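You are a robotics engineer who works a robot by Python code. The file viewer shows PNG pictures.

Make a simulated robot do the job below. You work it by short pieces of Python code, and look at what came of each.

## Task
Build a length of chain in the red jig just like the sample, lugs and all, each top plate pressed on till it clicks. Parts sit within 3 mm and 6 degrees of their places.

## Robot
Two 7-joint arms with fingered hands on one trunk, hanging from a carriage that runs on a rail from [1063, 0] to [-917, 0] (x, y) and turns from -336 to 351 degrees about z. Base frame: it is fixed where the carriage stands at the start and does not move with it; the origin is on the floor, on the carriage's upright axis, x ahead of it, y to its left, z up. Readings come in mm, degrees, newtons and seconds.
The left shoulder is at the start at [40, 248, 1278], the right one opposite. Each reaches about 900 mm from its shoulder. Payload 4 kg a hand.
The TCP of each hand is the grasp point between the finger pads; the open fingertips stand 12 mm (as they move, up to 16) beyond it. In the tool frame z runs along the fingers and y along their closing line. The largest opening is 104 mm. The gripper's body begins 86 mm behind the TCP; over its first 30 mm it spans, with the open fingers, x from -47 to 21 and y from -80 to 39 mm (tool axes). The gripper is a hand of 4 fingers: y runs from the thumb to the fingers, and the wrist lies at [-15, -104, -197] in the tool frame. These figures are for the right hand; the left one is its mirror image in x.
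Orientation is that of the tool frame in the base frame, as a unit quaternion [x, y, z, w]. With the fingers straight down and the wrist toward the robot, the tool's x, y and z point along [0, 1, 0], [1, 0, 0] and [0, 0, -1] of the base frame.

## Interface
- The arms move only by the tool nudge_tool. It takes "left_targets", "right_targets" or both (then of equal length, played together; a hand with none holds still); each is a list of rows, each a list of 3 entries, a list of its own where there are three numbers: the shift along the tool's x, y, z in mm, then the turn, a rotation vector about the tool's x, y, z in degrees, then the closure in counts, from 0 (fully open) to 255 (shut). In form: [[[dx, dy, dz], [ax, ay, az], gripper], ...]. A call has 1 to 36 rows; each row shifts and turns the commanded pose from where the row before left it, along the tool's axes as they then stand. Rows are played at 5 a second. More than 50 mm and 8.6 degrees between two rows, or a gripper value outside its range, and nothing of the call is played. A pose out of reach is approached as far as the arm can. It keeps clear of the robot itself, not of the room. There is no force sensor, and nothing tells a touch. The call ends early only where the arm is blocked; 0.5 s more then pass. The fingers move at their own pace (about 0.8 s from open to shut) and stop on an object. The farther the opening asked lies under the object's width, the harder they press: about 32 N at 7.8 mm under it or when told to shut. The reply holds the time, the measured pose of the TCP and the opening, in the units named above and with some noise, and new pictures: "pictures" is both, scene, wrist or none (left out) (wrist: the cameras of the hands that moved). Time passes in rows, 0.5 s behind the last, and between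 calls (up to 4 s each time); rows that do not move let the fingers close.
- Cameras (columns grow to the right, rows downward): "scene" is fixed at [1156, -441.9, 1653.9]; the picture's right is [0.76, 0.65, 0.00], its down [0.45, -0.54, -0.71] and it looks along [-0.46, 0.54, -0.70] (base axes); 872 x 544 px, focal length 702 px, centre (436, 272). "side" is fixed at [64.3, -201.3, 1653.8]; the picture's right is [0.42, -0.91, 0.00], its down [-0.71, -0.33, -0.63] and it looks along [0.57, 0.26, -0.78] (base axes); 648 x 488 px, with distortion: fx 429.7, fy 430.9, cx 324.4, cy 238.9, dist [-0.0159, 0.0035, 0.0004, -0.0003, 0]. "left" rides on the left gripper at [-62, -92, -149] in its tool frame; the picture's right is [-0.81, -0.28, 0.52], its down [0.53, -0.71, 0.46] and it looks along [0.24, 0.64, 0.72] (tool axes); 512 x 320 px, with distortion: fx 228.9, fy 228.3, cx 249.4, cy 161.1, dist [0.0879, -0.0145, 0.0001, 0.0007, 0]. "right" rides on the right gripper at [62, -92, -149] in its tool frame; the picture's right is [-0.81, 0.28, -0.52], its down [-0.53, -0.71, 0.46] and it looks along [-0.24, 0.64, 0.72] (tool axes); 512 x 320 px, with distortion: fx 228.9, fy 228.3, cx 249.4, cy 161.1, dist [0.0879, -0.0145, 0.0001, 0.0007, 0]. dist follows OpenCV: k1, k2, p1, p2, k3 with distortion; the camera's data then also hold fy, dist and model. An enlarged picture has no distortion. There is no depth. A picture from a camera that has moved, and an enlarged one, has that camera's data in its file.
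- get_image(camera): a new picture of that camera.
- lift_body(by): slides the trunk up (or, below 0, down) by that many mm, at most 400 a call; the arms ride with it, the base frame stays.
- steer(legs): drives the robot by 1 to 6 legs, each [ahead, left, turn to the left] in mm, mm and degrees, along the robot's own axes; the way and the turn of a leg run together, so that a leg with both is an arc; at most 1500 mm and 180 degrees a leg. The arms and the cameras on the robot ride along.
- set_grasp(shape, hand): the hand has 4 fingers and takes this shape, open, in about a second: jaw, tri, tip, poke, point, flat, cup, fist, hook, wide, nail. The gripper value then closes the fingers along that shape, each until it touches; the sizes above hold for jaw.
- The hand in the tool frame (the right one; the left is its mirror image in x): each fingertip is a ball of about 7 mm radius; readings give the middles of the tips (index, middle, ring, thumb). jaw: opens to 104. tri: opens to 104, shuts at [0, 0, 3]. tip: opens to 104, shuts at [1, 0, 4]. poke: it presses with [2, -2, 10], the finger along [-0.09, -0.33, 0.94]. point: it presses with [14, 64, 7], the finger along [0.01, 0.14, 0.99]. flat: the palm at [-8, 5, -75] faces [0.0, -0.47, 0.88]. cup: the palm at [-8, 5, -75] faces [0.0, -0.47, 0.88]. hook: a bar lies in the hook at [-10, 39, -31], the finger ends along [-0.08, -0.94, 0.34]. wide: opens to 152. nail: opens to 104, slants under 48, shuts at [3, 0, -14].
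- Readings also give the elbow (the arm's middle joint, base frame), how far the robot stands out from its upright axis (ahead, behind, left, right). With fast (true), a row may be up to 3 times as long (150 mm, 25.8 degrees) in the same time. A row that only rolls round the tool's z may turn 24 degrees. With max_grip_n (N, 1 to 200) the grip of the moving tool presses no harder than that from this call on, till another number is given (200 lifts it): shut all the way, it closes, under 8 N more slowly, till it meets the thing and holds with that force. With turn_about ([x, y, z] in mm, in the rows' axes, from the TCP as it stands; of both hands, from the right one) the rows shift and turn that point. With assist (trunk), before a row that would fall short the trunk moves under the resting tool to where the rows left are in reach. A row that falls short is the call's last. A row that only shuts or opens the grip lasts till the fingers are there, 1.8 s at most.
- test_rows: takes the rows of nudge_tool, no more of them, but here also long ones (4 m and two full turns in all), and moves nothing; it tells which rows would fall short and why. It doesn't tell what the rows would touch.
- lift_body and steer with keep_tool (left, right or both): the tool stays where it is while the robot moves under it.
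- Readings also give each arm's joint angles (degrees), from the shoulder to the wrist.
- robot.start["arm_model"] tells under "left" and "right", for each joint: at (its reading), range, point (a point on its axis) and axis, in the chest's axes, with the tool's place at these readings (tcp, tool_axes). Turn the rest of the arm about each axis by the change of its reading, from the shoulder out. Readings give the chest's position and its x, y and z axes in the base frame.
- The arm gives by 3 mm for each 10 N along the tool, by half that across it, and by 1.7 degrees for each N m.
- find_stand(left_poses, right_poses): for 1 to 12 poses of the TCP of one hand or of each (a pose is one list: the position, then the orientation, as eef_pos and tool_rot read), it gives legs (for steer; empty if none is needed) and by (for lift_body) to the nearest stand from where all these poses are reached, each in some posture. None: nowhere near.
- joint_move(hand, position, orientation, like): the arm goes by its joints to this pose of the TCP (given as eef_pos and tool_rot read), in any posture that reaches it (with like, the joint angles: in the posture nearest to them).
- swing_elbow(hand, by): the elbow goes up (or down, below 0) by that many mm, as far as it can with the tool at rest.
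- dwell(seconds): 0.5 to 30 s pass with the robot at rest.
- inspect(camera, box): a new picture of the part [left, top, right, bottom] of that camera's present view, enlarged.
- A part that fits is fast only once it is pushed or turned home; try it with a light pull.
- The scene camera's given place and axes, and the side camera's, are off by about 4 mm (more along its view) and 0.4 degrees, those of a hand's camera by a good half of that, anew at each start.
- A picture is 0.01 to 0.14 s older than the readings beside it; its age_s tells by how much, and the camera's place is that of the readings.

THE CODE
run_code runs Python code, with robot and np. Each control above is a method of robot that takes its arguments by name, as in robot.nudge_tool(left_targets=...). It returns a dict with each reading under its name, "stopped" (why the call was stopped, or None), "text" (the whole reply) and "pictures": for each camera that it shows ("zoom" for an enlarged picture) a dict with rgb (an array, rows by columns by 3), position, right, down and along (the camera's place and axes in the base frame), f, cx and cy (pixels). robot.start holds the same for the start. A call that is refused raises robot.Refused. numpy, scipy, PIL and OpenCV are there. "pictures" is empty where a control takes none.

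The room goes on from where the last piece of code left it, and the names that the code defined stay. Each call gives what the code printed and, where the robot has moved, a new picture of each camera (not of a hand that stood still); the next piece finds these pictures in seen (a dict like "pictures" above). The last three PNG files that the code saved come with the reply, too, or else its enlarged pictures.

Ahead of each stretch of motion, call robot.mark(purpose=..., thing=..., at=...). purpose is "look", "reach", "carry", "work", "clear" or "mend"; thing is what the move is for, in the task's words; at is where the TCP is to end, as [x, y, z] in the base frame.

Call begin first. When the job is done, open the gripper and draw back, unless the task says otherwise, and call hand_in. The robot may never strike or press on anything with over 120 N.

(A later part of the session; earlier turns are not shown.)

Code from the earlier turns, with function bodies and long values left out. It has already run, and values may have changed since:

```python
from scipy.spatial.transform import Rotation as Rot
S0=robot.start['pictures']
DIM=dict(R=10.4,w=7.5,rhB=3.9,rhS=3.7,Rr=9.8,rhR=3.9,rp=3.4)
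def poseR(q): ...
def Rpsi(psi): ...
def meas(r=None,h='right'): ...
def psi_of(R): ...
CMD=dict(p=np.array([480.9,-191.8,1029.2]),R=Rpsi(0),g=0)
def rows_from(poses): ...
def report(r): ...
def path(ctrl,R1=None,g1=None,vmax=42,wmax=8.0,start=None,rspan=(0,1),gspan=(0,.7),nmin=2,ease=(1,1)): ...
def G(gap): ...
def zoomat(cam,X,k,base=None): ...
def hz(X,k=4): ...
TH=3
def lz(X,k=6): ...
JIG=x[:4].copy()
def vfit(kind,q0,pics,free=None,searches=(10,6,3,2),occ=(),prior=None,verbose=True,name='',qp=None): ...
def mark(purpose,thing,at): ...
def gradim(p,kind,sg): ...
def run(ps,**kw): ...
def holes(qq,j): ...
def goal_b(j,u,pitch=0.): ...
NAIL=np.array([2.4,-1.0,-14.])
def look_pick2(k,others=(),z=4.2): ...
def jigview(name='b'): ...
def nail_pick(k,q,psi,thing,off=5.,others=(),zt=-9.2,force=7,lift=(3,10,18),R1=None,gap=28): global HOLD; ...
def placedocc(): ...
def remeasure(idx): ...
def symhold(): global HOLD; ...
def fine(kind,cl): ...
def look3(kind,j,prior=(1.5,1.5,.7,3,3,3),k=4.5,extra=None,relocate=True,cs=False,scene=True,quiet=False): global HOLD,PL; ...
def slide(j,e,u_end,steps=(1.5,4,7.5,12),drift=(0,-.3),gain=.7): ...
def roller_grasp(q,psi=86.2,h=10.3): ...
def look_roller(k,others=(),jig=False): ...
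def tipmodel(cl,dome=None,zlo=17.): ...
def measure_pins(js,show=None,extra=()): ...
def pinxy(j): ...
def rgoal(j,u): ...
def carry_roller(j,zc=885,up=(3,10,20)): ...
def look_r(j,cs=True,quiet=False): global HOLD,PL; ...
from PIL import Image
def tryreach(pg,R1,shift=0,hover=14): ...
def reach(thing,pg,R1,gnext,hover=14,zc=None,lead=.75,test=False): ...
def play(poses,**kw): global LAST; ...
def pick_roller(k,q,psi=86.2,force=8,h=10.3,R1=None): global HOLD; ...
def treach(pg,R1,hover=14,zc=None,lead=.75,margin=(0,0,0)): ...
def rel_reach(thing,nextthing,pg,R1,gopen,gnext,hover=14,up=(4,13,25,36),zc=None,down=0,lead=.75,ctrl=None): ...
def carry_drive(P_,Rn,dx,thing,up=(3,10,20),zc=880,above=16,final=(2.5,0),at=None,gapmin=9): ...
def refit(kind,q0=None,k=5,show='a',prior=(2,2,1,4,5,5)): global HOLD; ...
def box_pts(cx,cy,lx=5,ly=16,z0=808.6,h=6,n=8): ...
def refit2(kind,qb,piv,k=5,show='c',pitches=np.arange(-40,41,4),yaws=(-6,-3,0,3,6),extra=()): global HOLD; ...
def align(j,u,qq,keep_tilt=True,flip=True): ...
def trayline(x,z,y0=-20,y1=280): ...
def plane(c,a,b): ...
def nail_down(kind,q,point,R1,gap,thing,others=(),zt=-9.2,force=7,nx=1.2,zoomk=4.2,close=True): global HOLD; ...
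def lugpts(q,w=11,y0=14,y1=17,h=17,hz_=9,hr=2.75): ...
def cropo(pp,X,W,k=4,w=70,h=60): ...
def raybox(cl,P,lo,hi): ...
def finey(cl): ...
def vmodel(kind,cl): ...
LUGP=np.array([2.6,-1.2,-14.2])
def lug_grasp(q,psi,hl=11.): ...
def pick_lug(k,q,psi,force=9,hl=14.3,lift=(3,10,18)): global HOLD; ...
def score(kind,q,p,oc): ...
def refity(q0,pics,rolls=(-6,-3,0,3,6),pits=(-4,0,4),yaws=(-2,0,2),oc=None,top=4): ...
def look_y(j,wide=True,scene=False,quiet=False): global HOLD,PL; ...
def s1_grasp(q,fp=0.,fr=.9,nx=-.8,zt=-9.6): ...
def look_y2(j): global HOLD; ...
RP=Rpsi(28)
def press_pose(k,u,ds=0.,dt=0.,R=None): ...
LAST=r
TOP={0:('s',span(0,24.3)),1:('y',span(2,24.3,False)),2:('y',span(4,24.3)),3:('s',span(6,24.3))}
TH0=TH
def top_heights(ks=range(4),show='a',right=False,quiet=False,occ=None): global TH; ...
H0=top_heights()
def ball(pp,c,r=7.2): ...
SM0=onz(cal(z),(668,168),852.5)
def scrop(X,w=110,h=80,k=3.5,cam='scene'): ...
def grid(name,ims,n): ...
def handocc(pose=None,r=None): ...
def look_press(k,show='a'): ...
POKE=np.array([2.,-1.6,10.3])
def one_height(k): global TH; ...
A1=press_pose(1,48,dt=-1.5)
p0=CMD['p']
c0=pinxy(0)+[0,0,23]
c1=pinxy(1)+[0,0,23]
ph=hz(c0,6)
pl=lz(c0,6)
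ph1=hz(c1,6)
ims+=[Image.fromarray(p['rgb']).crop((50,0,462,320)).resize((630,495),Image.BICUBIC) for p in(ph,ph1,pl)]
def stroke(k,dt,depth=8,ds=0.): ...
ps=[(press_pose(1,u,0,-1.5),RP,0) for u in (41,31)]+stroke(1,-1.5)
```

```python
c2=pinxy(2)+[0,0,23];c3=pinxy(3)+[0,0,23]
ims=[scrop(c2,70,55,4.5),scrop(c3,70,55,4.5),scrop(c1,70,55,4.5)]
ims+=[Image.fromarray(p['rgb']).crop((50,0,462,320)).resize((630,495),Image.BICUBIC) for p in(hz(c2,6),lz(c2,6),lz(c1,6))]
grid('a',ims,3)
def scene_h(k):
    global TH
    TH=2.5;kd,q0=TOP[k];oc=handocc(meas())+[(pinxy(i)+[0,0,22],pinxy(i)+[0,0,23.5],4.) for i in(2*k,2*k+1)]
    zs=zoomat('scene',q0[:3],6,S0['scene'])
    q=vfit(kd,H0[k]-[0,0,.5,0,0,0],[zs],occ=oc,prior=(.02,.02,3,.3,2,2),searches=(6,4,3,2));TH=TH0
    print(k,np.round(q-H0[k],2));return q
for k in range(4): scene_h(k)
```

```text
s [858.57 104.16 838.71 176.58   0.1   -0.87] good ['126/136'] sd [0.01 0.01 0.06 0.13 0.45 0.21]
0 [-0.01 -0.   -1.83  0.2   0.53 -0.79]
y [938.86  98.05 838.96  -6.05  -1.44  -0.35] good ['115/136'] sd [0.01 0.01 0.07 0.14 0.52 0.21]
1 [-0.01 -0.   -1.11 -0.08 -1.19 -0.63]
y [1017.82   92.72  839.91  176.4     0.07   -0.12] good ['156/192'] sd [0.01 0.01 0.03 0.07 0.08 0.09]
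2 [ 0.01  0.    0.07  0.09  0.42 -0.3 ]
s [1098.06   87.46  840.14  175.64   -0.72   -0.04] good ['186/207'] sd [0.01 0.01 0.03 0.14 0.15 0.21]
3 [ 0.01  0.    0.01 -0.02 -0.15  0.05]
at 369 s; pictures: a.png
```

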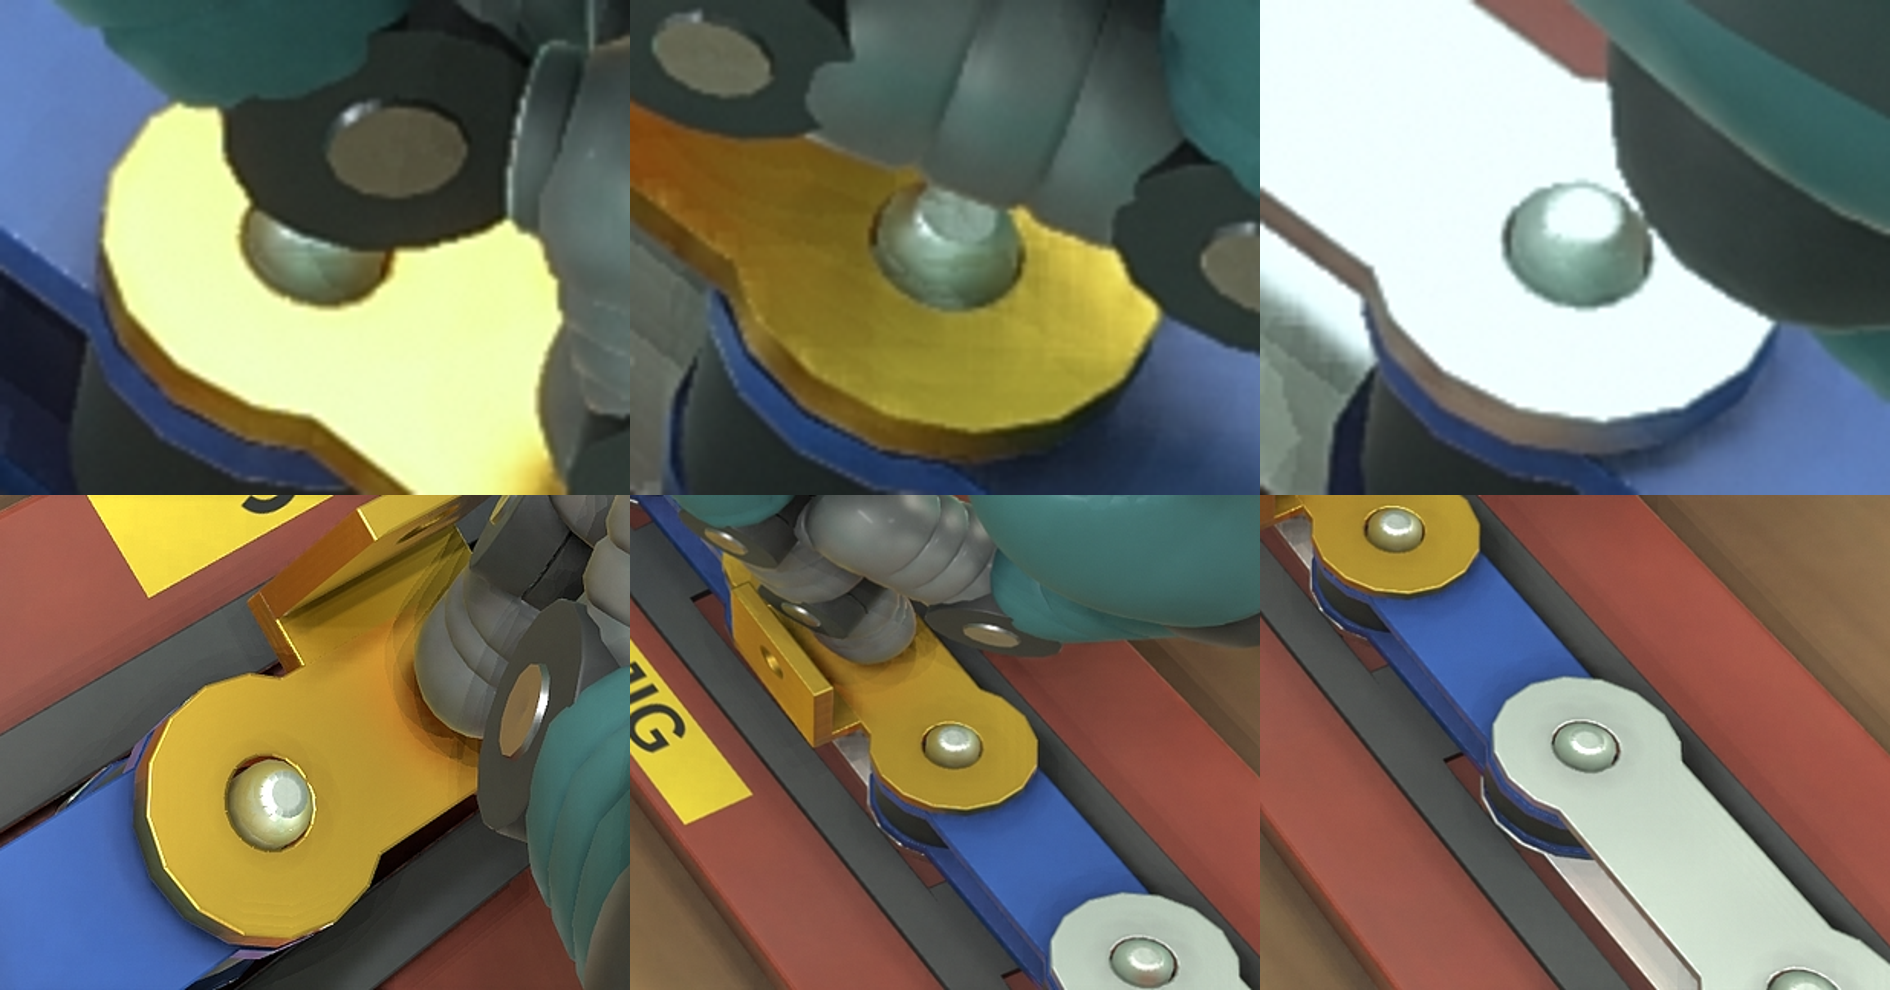

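```python
def hop(k0,k,dt):
    p0=CMD['p']
    ps=path([p0+[0,0,42],press_pose(k0,64,ds=10,dt=dt),press_pose(k,64,ds=-8,dt=dt),press_pose(k,58,dt=dt),press_pose(k,32,dt=dt)],vmax=28)
    return ps+stroke(k,dt)
ps=hop(1,2,-2.)
for P,R,g in ps:
    tip=P+R@POKE;print(np.round((tip-JIG[:3])@poseR(JIG),1))
print(robot.test_rows(right_targets=rows_from(ps))['text'][:300])
```

```text
[-39.3  -1.5  25.1]
[-35.9  -1.6  41.8]
[-17.7  -1.9  57. ]
[ 6.4 -2.2 60. ]
[29.9 -2.5 54.5]
[39.2 -2.5 40.8]
[39.8 -2.5 32.3]
[39.8 -2.5 25.8]
[39.8 -2.5 22.8]
[39.8 -2.5 19.6]
[39.8 -2.5 16.6]
[39.8 -2.5 16.6]
every row is in reach
right fingertips at the last pose, as now bent (base frame): [[1017.0, 90.0, 842.0], [1020.0, 78.0, 891.0], [1025.0, 63.0, 899.0], [1014.0, 92.0, 885.0]]
at 369 s; pictures: scene, side
```

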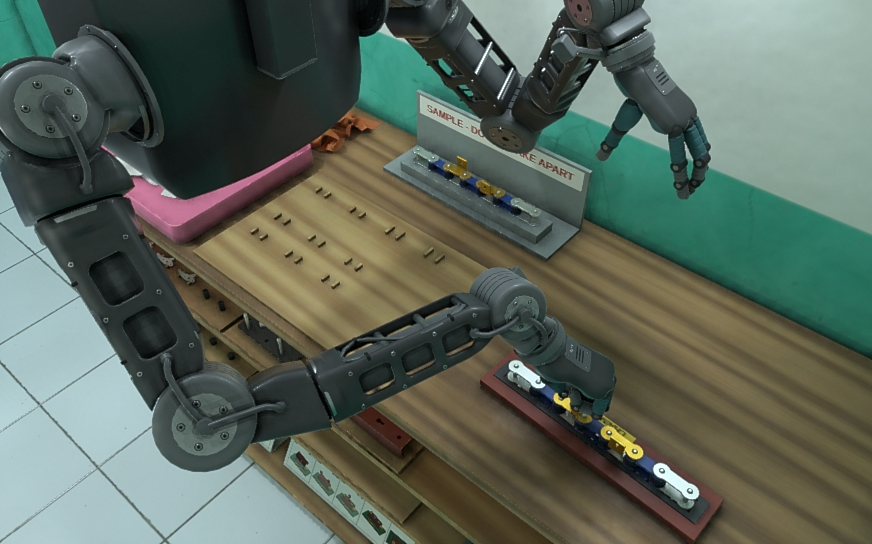

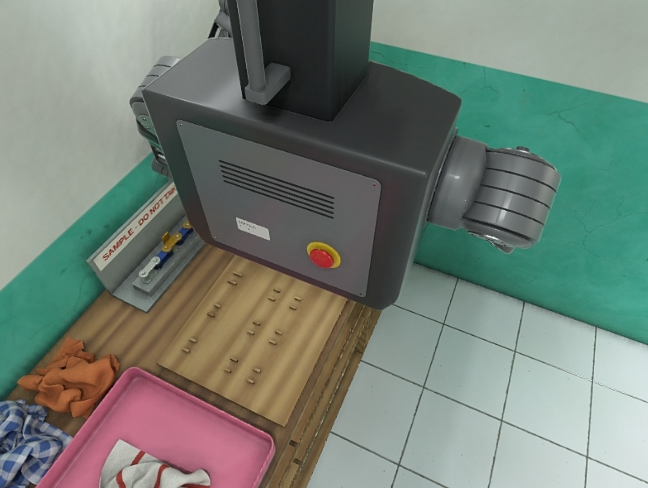

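```python
mark('work','top plate',press_pose(2,16.3,dt=-1.5))
run(hop(1,2,-1.5))
look_press(2,'b')
for k in range(4): scene_h(k)
def pins_look(js,name='a'):
    ims=[scrop(pinxy(j)+[0,0,23],70,55,3.4) for j in js]
    w,h=ims[0].size
    ims+=[Image.fromarray(lz(pinxy(j)+[0,0,23],6)['rgb']).crop((128,60,384,260)).resize((w,h),Image.BICUBIC) for j in js]
    grid(name,ims,len(js))
pins_look([2,3,4,5])
```

```text
t 371.3 stop None | tcp [1023.1   89.1  850.7] psi 27.99 | err [ 2.71 -0.17  7.3 ] [ 0.26 -0.69 -0.01] | gap 0.0 tips [2.7, -1.9, 2.0] [6.0, -2.5, -41.1]
   q [45.3, 7.2, -66.0, 75.5, 22.5, -59.5, 35.4] elbow [728.9, -261.5, 1058.4] base [447.1, 0.6, 0.2] chest [450.2, 0.4, 1279.4]
tips [2.7, -1.9, 2.0] reading-cmd [ 2.71 -0.17  7.3 ]
tip centre - plate centre (s,t,z) [ 2.11 -1.04  7.58]
s [858.58 104.16 839.76 176.14  -0.51  -2.52] good ['48/88'] sd [0.01 0.01 0.06 0.15 0.36 0.23]
0 [-0.   -0.   -0.78 -0.24 -0.08 -2.44]
y [938.86  98.05 839.11  -5.76  -0.53   0.29] good ['101/129'] sd [0.01 0.01 0.08 0.15 0.56 0.24]
1 [-0.01 -0.   -0.96  0.22 -0.28  0.  ]
y [1017.81   92.71  838.71  176.36    0.61   -0.64] good ['85/105'] sd [0.01 0.01 0.07 0.09 0.13 0.13]
2 [ 0.01  0.   -1.13  0.06  0.95 -0.82]
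s [1098.06   87.46  840.15  175.64   -0.66   -0.05] good ['185/207'] sd [0.01 0.01 0.03 0.14 0.15 0.21]
3 [ 0.01  0.    0.02 -0.02 -0.09  0.04]
at 371 s; pictures: scene, right, side, b.png, a.png
```

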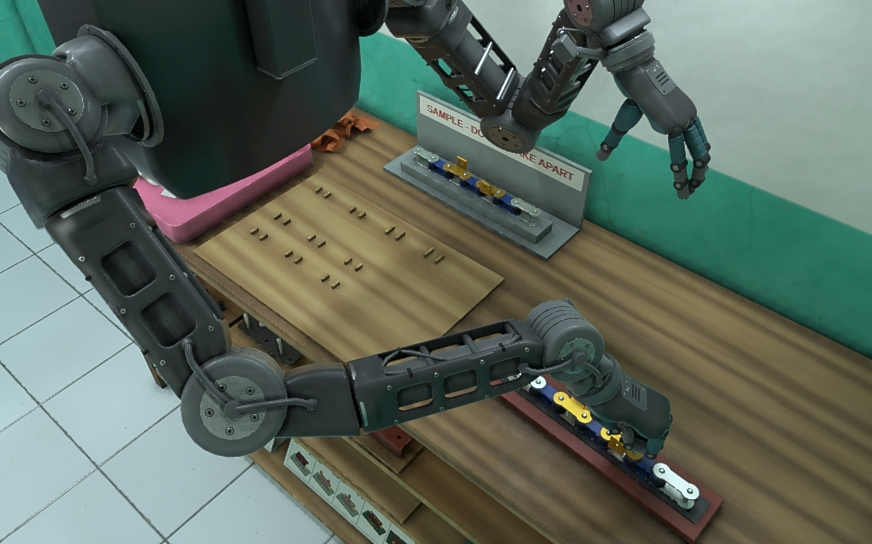

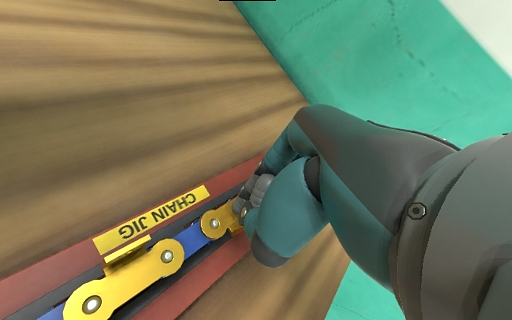

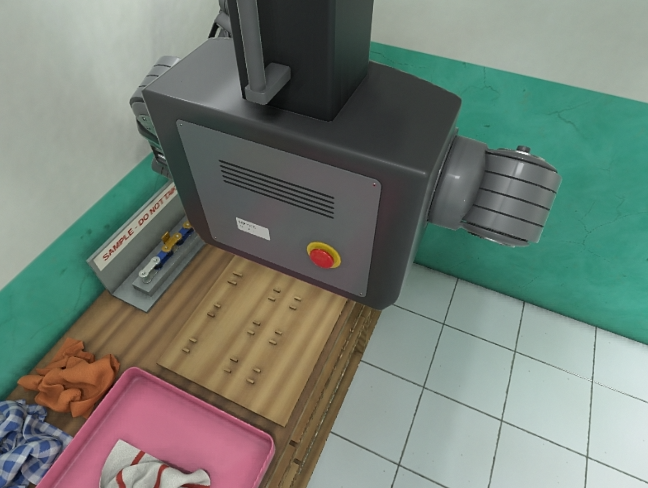

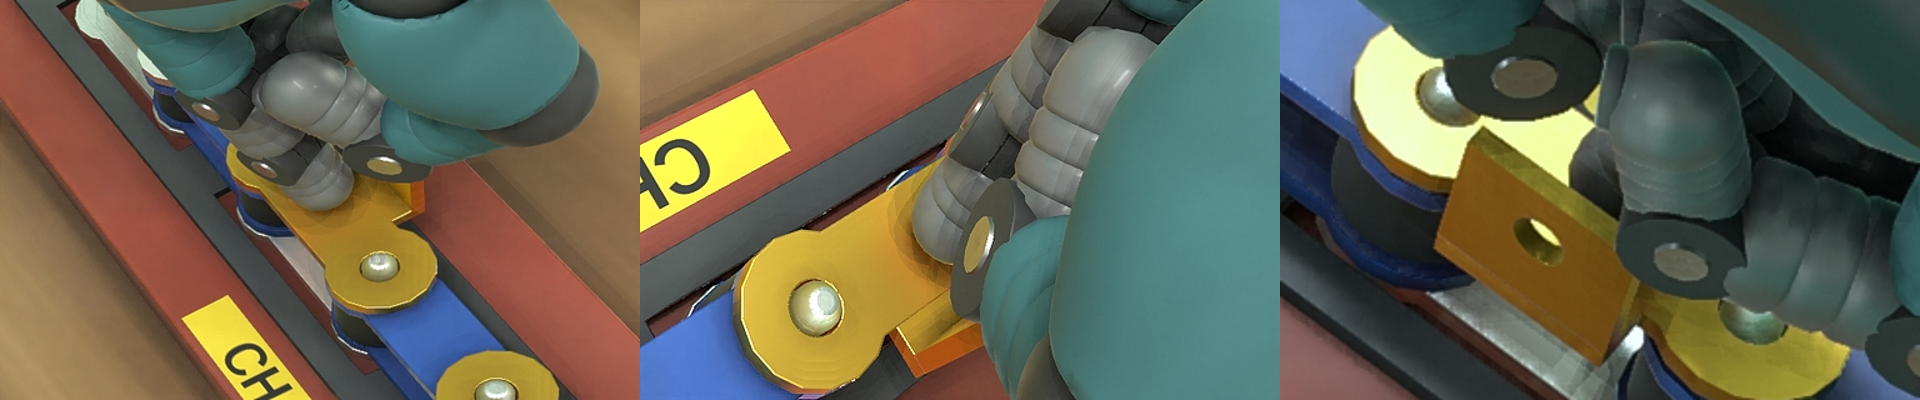

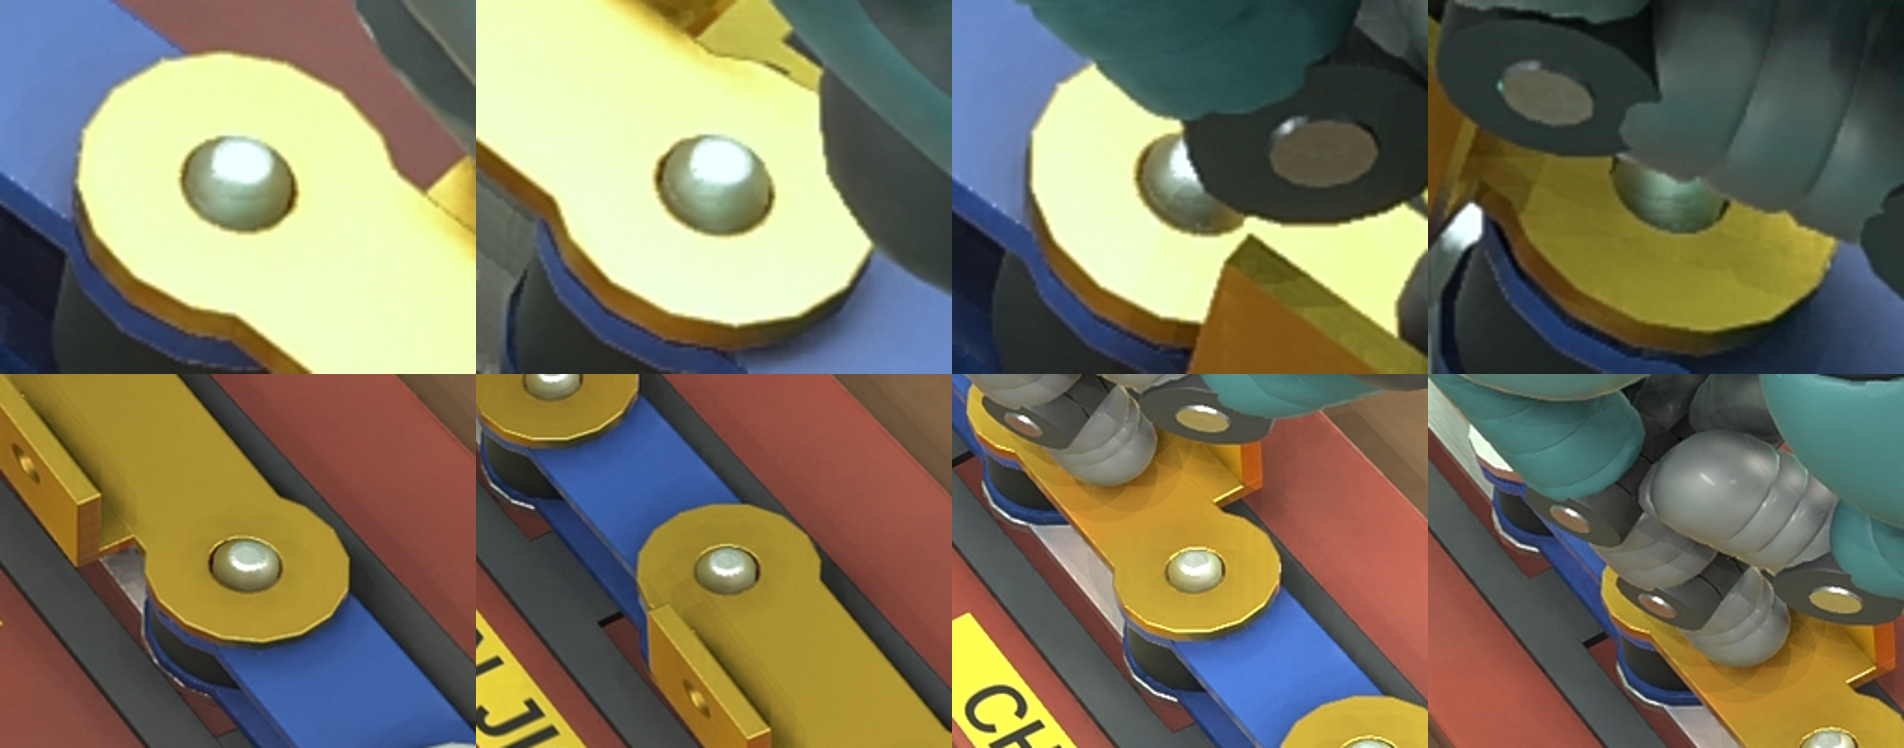

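```python
mark('work','top plate',press_pose(3,16.3,dt=-1.))
p0=CMD['p']
ps=path([p0+[0,0,42],press_pose(2,64,ds=10,dt=-1),press_pose(3,64,ds=-8,dt=-1),press_pose(3,58,ds=-1,dt=-1),press_pose(3,32,ds=-1,dt=-1)],vmax=28)+stroke(3,-1.,ds=-1.)
run(ps)
look_press(3,'b')
for k in (2,3): scene_h(k)
pins_look([4,5,6,7])
```

```text
t 374.2 stop None | tcp [1101.6   84.7  850.5] psi 28.15 | err [2.35 0.12 7.1 ] [ 0.16 -0.63  0.15] | gap 0.0 tips [3.0, -3.6, 2.4] [6.4, -4.8, -40.2]
   q [52.1, -1.1, -61.9, 52.8, 29.8, -50.8, 23.2] elbow [754.0, -212.6, 1089.4] base [447.1, 0.6, 0.2] chest [449.9, 0.4, 1279.3]
tips [3.0, -3.6, 2.4] reading-cmd [2.35 0.12 7.1 ]
tip centre - plate centre (s,t,z) [-0.86 -0.93  6.96]
y [1017.82   92.72  838.87  176.35    0.14   -0.24] good ['123/157'] sd [0.01 0.01 0.04 0.07 0.09 0.1 ]
2 [ 0.01  0.   -0.96  0.04  0.49 -0.42]
s [1098.04   87.46  838.61  175.57    1.96    0.48] good ['110/119'] sd [0.01 0.01 0.08 0.16 0.59 0.26]
3 [-0.   -0.   -1.52 -0.09  2.53  0.57]
at 374 s; pictures: scene, right, side, b.png, a.png
```

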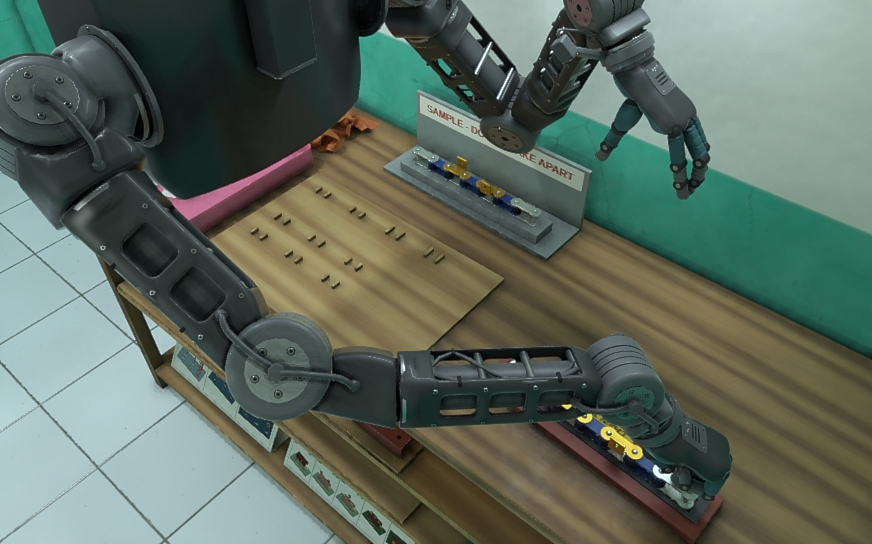

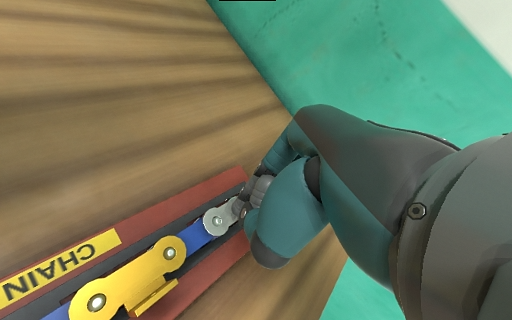

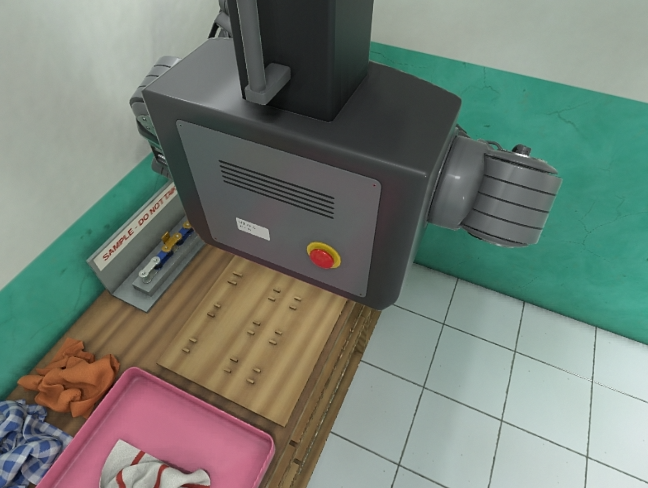

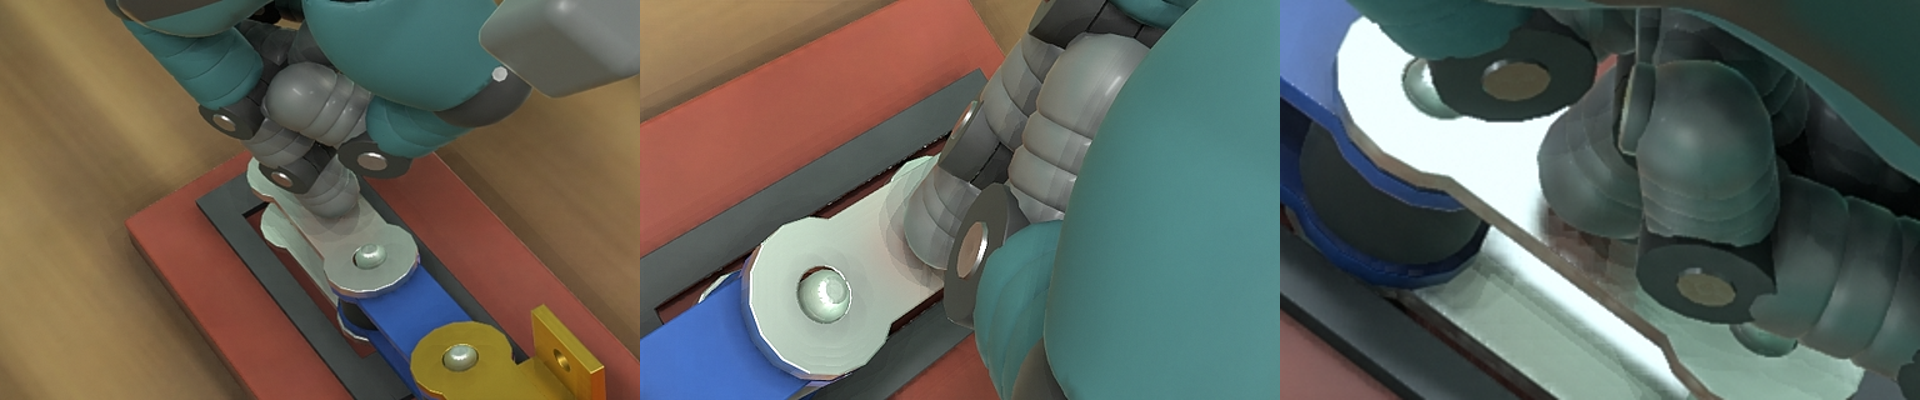

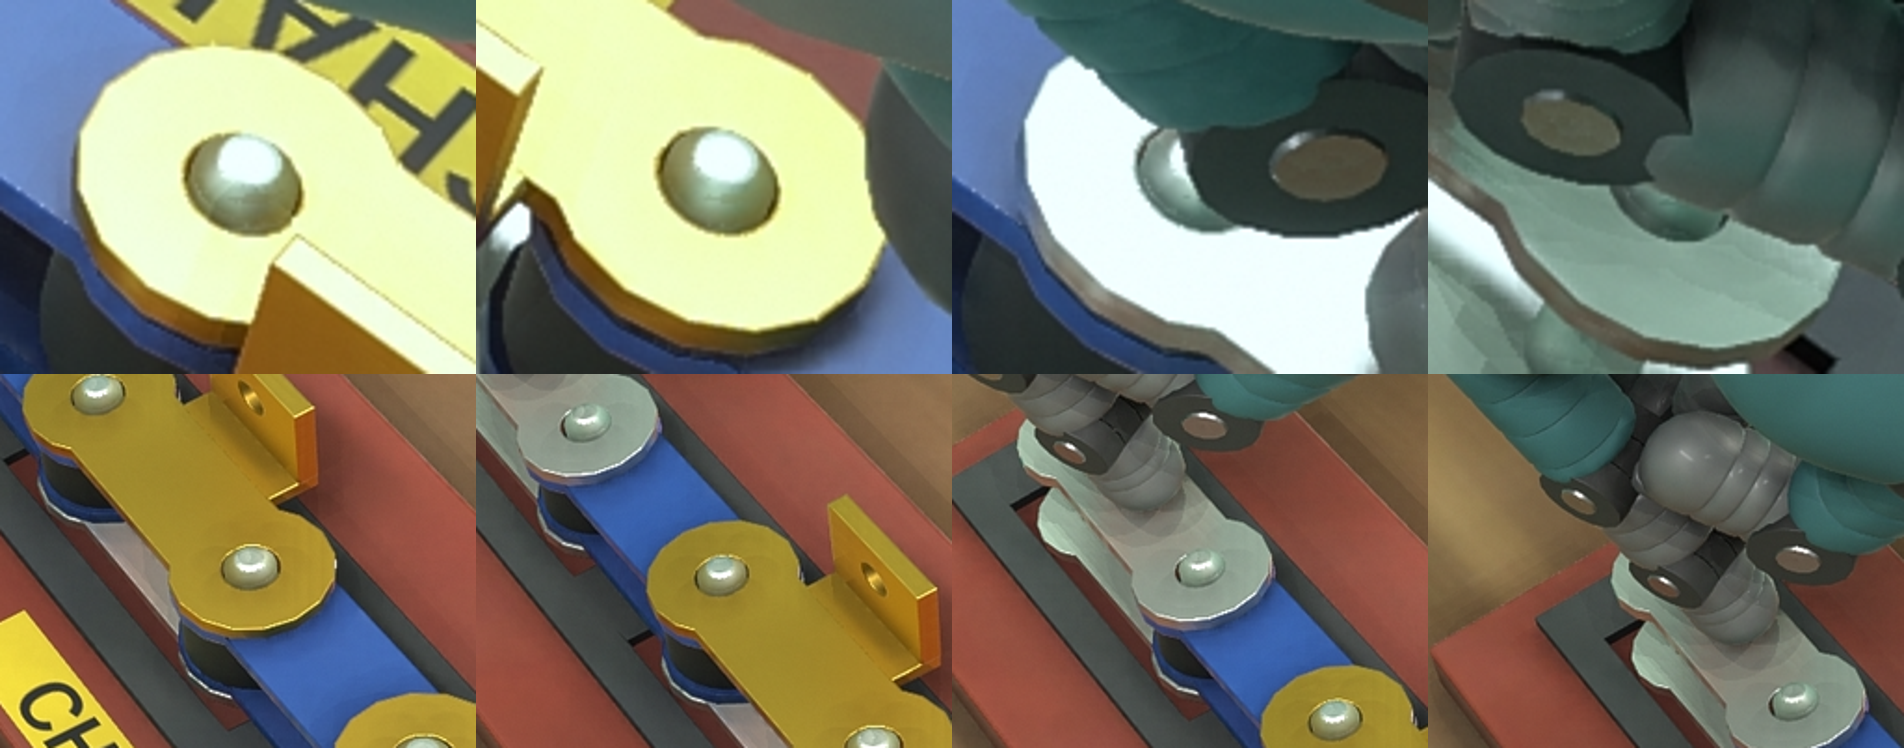

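```python
c6=pinxy(6)+[0,0,23];c5=pinxy(5)+[0,0,23]
ims=[Image.fromarray(p['rgb']).crop((128,60,384,260)).resize((640,500),Image.BICUBIC) for p in(hz(c6,6),lz(c6,6),lz(c5,6))]
grid('a',ims,3)
q=one_height(3)
```

```text
s [1097.81   87.32  838.8   175.71    2.34    0.14] good ['109/118', '79/83'] sd [0.05 0.03 0.05 0.09 0.39 0.16]
link 3 moved [-0.24 -0.14 -1.33] at the pins dz [-1.25 -1.41] roll 2.3
at 374 s; pictures: a.png
```

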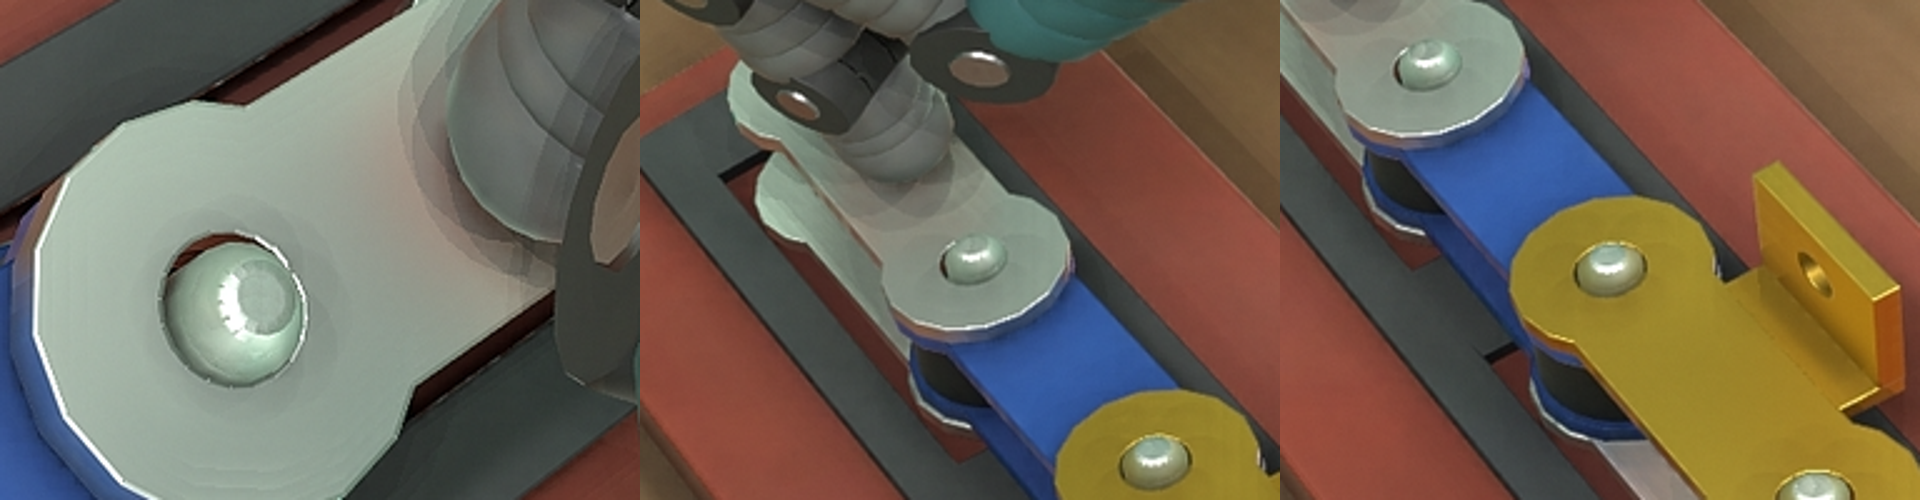

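```python
p0=CMD['p'];tgt=press_pose(3,72,ds=-1,dt=-1)
mark('clear','top plate',tgt)
run(path([tgt],vmax=28))
for k in (2,3): scene_h(k)
q=one_height(3)
c6=pinxy(6)+[0,0,23];c7=pinxy(7)+[0,0,23]
ims=[scrop(c6,70,55,4.55),scrop(c7,70,55,4.55),scrop(pinxy(5)+[0,0,23],70,55,4.55)]
w,h=ims[0].size
ims+=[Image.fromarray(p['rgb']).crop((128,60,384,260)).resize((w,h),Image.BICUBIC) for p in(hz(c6,6),lz(c6,6),lz(c7,6))]
grid('a',ims,3)
import types
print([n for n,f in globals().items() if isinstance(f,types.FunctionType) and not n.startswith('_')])
```

```text
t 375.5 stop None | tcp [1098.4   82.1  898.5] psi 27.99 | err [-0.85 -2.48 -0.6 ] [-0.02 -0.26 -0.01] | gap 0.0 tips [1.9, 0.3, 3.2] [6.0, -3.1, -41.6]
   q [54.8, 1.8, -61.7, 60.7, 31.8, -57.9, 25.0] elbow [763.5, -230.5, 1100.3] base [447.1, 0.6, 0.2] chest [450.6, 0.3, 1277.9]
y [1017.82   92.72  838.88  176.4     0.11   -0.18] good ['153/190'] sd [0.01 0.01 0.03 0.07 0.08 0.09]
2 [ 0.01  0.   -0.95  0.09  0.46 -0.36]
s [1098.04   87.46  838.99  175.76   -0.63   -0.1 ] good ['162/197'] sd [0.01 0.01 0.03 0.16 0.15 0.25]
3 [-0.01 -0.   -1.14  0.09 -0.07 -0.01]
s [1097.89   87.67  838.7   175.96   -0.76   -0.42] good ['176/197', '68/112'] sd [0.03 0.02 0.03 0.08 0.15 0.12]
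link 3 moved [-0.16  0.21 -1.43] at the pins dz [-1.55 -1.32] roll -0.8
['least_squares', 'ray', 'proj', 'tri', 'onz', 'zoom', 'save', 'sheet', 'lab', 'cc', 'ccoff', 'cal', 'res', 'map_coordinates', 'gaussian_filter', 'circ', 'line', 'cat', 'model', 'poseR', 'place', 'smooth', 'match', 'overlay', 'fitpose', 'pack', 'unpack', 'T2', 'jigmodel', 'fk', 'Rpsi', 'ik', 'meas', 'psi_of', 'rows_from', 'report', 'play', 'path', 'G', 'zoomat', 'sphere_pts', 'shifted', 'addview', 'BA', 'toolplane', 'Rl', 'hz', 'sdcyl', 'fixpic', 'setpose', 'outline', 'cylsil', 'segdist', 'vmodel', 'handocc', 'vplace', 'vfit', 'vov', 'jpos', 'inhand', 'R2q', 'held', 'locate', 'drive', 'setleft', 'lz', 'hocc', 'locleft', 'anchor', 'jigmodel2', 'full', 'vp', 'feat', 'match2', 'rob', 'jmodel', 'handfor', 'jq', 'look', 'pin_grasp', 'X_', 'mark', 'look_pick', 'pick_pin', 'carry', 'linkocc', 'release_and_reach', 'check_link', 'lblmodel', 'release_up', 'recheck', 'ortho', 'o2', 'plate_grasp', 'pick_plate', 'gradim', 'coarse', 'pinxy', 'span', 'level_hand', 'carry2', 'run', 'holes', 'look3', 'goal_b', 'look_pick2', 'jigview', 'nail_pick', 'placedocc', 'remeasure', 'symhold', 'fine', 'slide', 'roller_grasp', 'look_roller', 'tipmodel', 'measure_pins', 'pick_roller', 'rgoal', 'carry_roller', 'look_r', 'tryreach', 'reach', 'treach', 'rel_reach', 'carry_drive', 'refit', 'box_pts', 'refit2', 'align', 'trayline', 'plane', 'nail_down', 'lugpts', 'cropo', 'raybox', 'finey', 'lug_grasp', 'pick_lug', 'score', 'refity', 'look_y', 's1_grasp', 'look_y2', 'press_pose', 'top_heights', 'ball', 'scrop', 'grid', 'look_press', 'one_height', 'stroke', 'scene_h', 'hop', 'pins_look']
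at 375 s; pictures: scene, right, side, a.png
```

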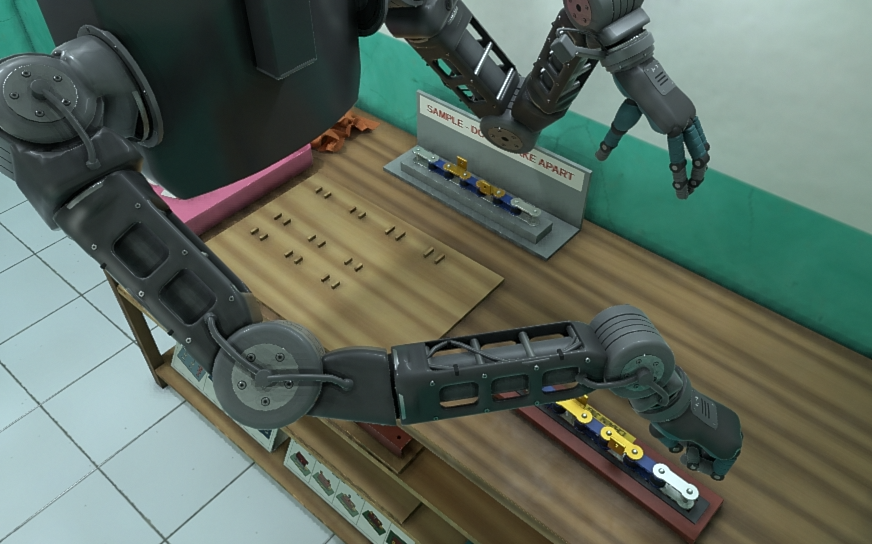

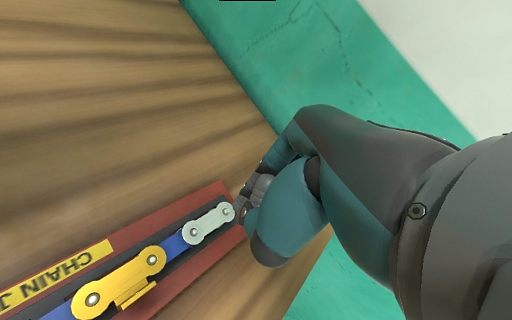

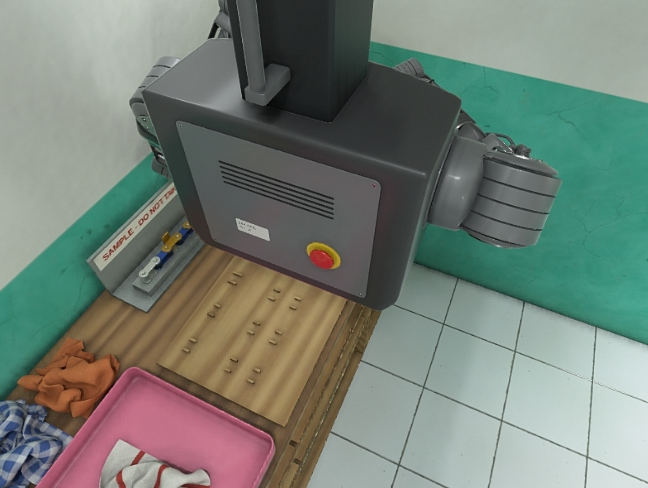

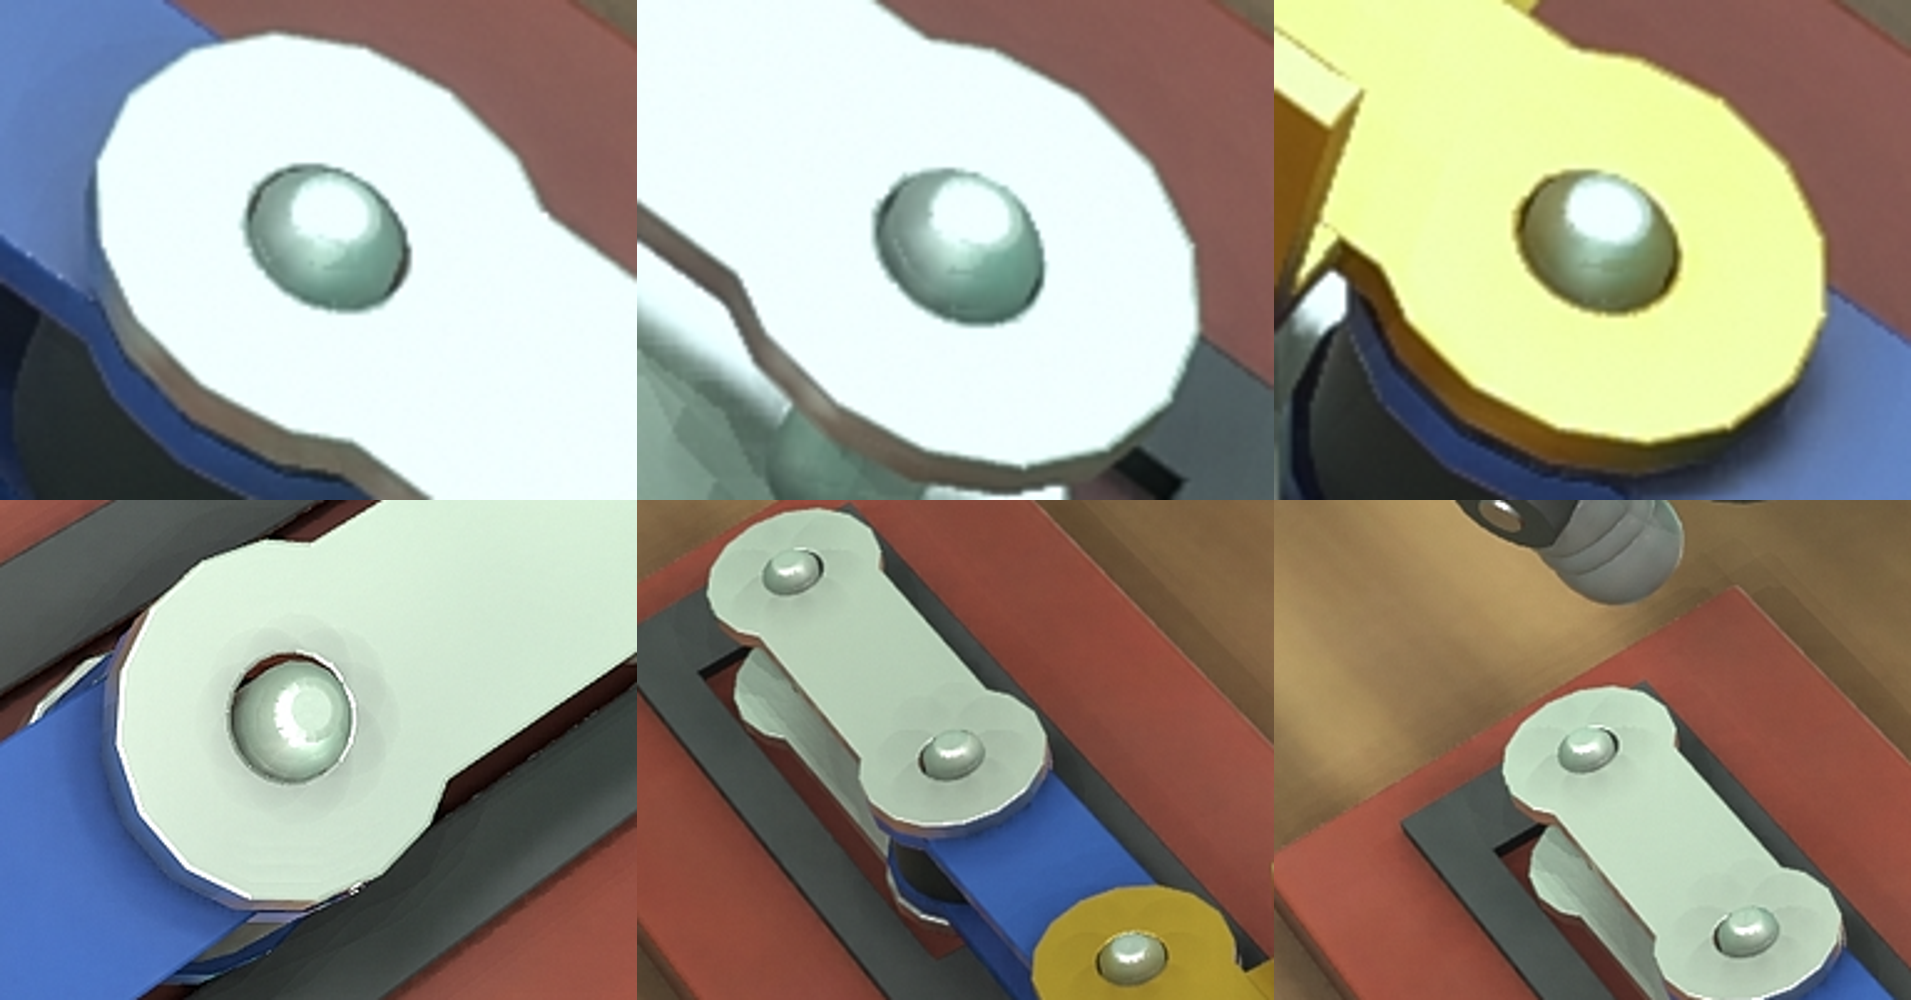

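```python
print('NAIL',NAIL,'LUGP',LUGP,DIM)
QT={k:np.r_[H0[k][:2],838.85,H0[k][3],0,0] for k in range(4)}
def pull_pose(k,psi=None):
    psi=86.2 if psi is None else psi;R=Rpsi(psi);q=QT[k]
    if TOP[k][0]=='y': return lug_grasp(q,psi,14.3)
    return q[:3]-R@np.array([NAIL[0],NAIL[1],-9.2]),R
PP=[pull_pose(k) for k in range(4)]
for k in range(4): print(k,PP[k][0])
poses=[list(map(float,np.r_[P+[0,0,dz],Rot.from_matrix(R).as_quat()])) for P,R in PP for dz in(0,35)]
print(robot.find_stand(right_poses=poses)['text'])
for sh in(0,-60,-100,-140,-180):
    out=[]
    P,R=PP[3];ps=path([P+[sh,0,40]],R,100)+[(P+[sh,0,0],R,100)]
    for k in(2,1,0):
        ps+=[(ps[-1][0]+[0,0,30],R,100)];ps+=path([PP[k][0]+[sh,0,30]],R,100,start=ps[-1],ease=(0,0))+[(PP[k][0]+[sh,0,0],R,100)]
    print(sh,len(ps),robot.test_rows(right_targets=rows_from(ps))['text'][:260].replace('\n',' '))
print(LAST['left_eef_pos'])
```

```text
NAIL [  2.4  -1.  -14. ] LUGP [  2.6  -1.2 -14.2] {'R': np.float64(10.838156524207875), 'w': np.float64(8.4883558701114), 'rhB': np.float64(4.014729108252129), 'rhS': np.float64(3.7478228032896532), 'Rr': np.float64(9.852745159958893), 'rhR': np.float64(3.8997712053141007), 'rp': 3.4}
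0 [861.04 105.   829.65]
1 [943.05 113.5  838.95]
2 [1019.55   79.27  838.95]
3 [1100.51   88.3   829.65]
legs: [[151.5, -0.7, 0.0]]
by: -100.0
0 23 right hand would fall short: row 9, 11 (row 9: the arm is stretched; short by 2.0 mm and 4.0 degrees; another posture of the arm reaches the last pose; with assist the robot looks for a place from which the rows are in reach) right fingertips at the last pose,
-60 23 every row is in reach right fingertips at the last pose, as now bent (base frame): [[799.0, 104.0, 827.0], [809.0, 99.0, 877.0], [825.0, 95.0, 885.0], [794.0, 101.0, 871.0]]
-100 23 every row is in reach right fingertips at the last pose, as now bent (base frame): [[759.0, 104.0, 826.0], [769.0, 100.0, 876.0], [785.0, 96.0, 884.0], [754.0, 102.0, 870.0]]
-140 23 every row is in reach right fingertips at the last pose, as now bent (base frame): [[719.0, 104.0, 826.0], [729.0, 100.0, 876.0], [745.0, 96.0, 884.0], [714.0, 102.0, 870.0]]
-180 23 every row is in reach right fingertips at the last pose, as now bent (base frame): [[679.0, 104.0, 826.0], [689.0, 100.0, 876.0], [705.0, 96.0, 884.0], [674.0, 102.0, 870.0]]
[883.4, 284.1, 1107.8]
at 375 s; pictures: scene, side
```

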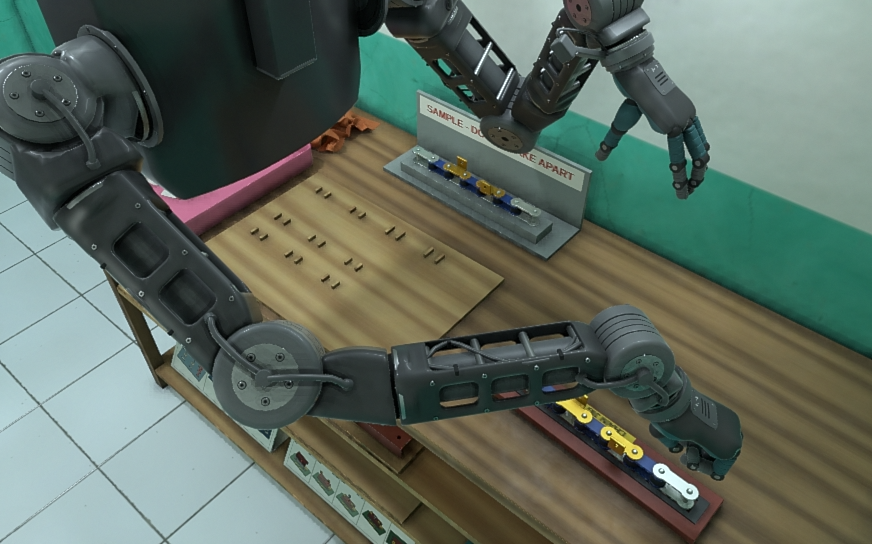

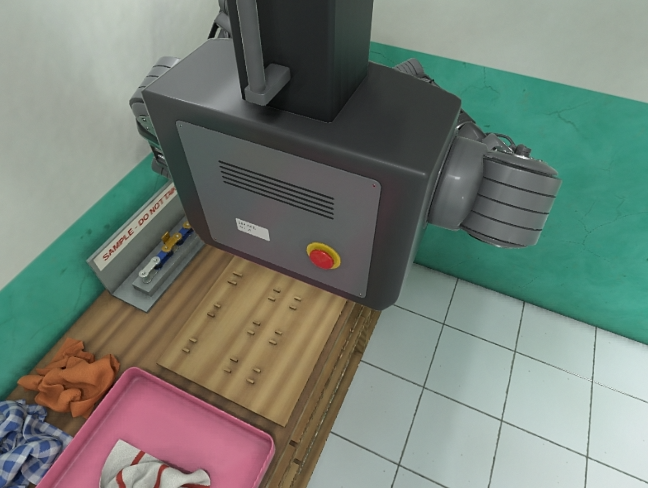

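```python
ZT=-10.3
def pull_pose(k,psi=86.2):
    R=Rpsi(psi);q=QT[k]
    if TOP[k][0]=='y': return lug_grasp(q,psi,13.5)
    return q[:3]-R@np.array([NAIL[0],NAIL[1],ZT]),R
pg,R1=pull_pose(3)
mark('reach','top plate',pg)
r=robot.set_grasp(shape='nail',hand='right');LAST=r;CMD['g']=0
r=robot.steer(legs=[[80.,0,0]],keep_tool='right');LAST=r;report(r)
CMD['p'],CMD['R']=meas()
hov=pg+[0,0,15]
ps=path([np.r_[hov[:2],CMD['p'][2]-10],hov],R1,G(28),rspan=(0,.8),gspan=(0,.5))
for P,R,g in ps: print(np.round(P,1),round(psi_of(R),1),round(g))
run(ps)
print(LAST['right_fingertips'],LAST['right_finger_gap'])
```

```text
t 378.7 stop None | tcp [1096.2   81.9  899.2] psi 27.99 | err [-3.05 -2.68  0.1 ] [-0.08 -0.35 -0.01] | gap 101.3 tips [-0.5, 57.5, 2.0] [0.1, -59.7, 1.9]
   q [48.0, 9.5, -64.6, 82.6, 25.4, -66.4, 35.6] elbow [820.1, -274.6, 1073.0] base [532.5, -1.2, 0.1] chest [528.4, -0.0, 1277.4]
[1096.5   82.4  898.4] 30.6 16
[1097.1   83.2  896.6] 36.0 48
[1097.8   84.3  893.3] 43.5 94
[1098.5   85.3  889.2] 51.1 140
[1099.1   86.2  884.4] 58.7 186
[1099.5   86.9  878.8] 66.3 186
[1099.9   87.4  872.4] 73.8 186
[1100.2   87.8  865.3] 81.4 186
[1100.4   88.1  857.5] 86.2 186
[1100.5   88.3  843.6] 86.2 186
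t 381.2 stop None | tcp [1101.8   89.   845.8] psi 86.10 | err [1.29 0.7  2.25] [ 0.11 -0.   -0.1 ] | gap 27.6 tips [2.7, 22.3, -12.7] [1.9, -22.7, -14.4]
   q [53.8, 2.8, -63.5, 52.2, 76.5, -59.1, -52.7] elbow [839.8, -239.4, 1098.2] base [532.7, -1.2, 0.1] chest [529.0, -0.7, 1277.9]
[[2.7, 22.3, -12.7], [-8.6, -4.3, -46.7], [-25.1, -6.9, -54.5], [1.9, -22.7, -14.4]] 27.6
at 381 s; pictures: scene, right, left, side
```

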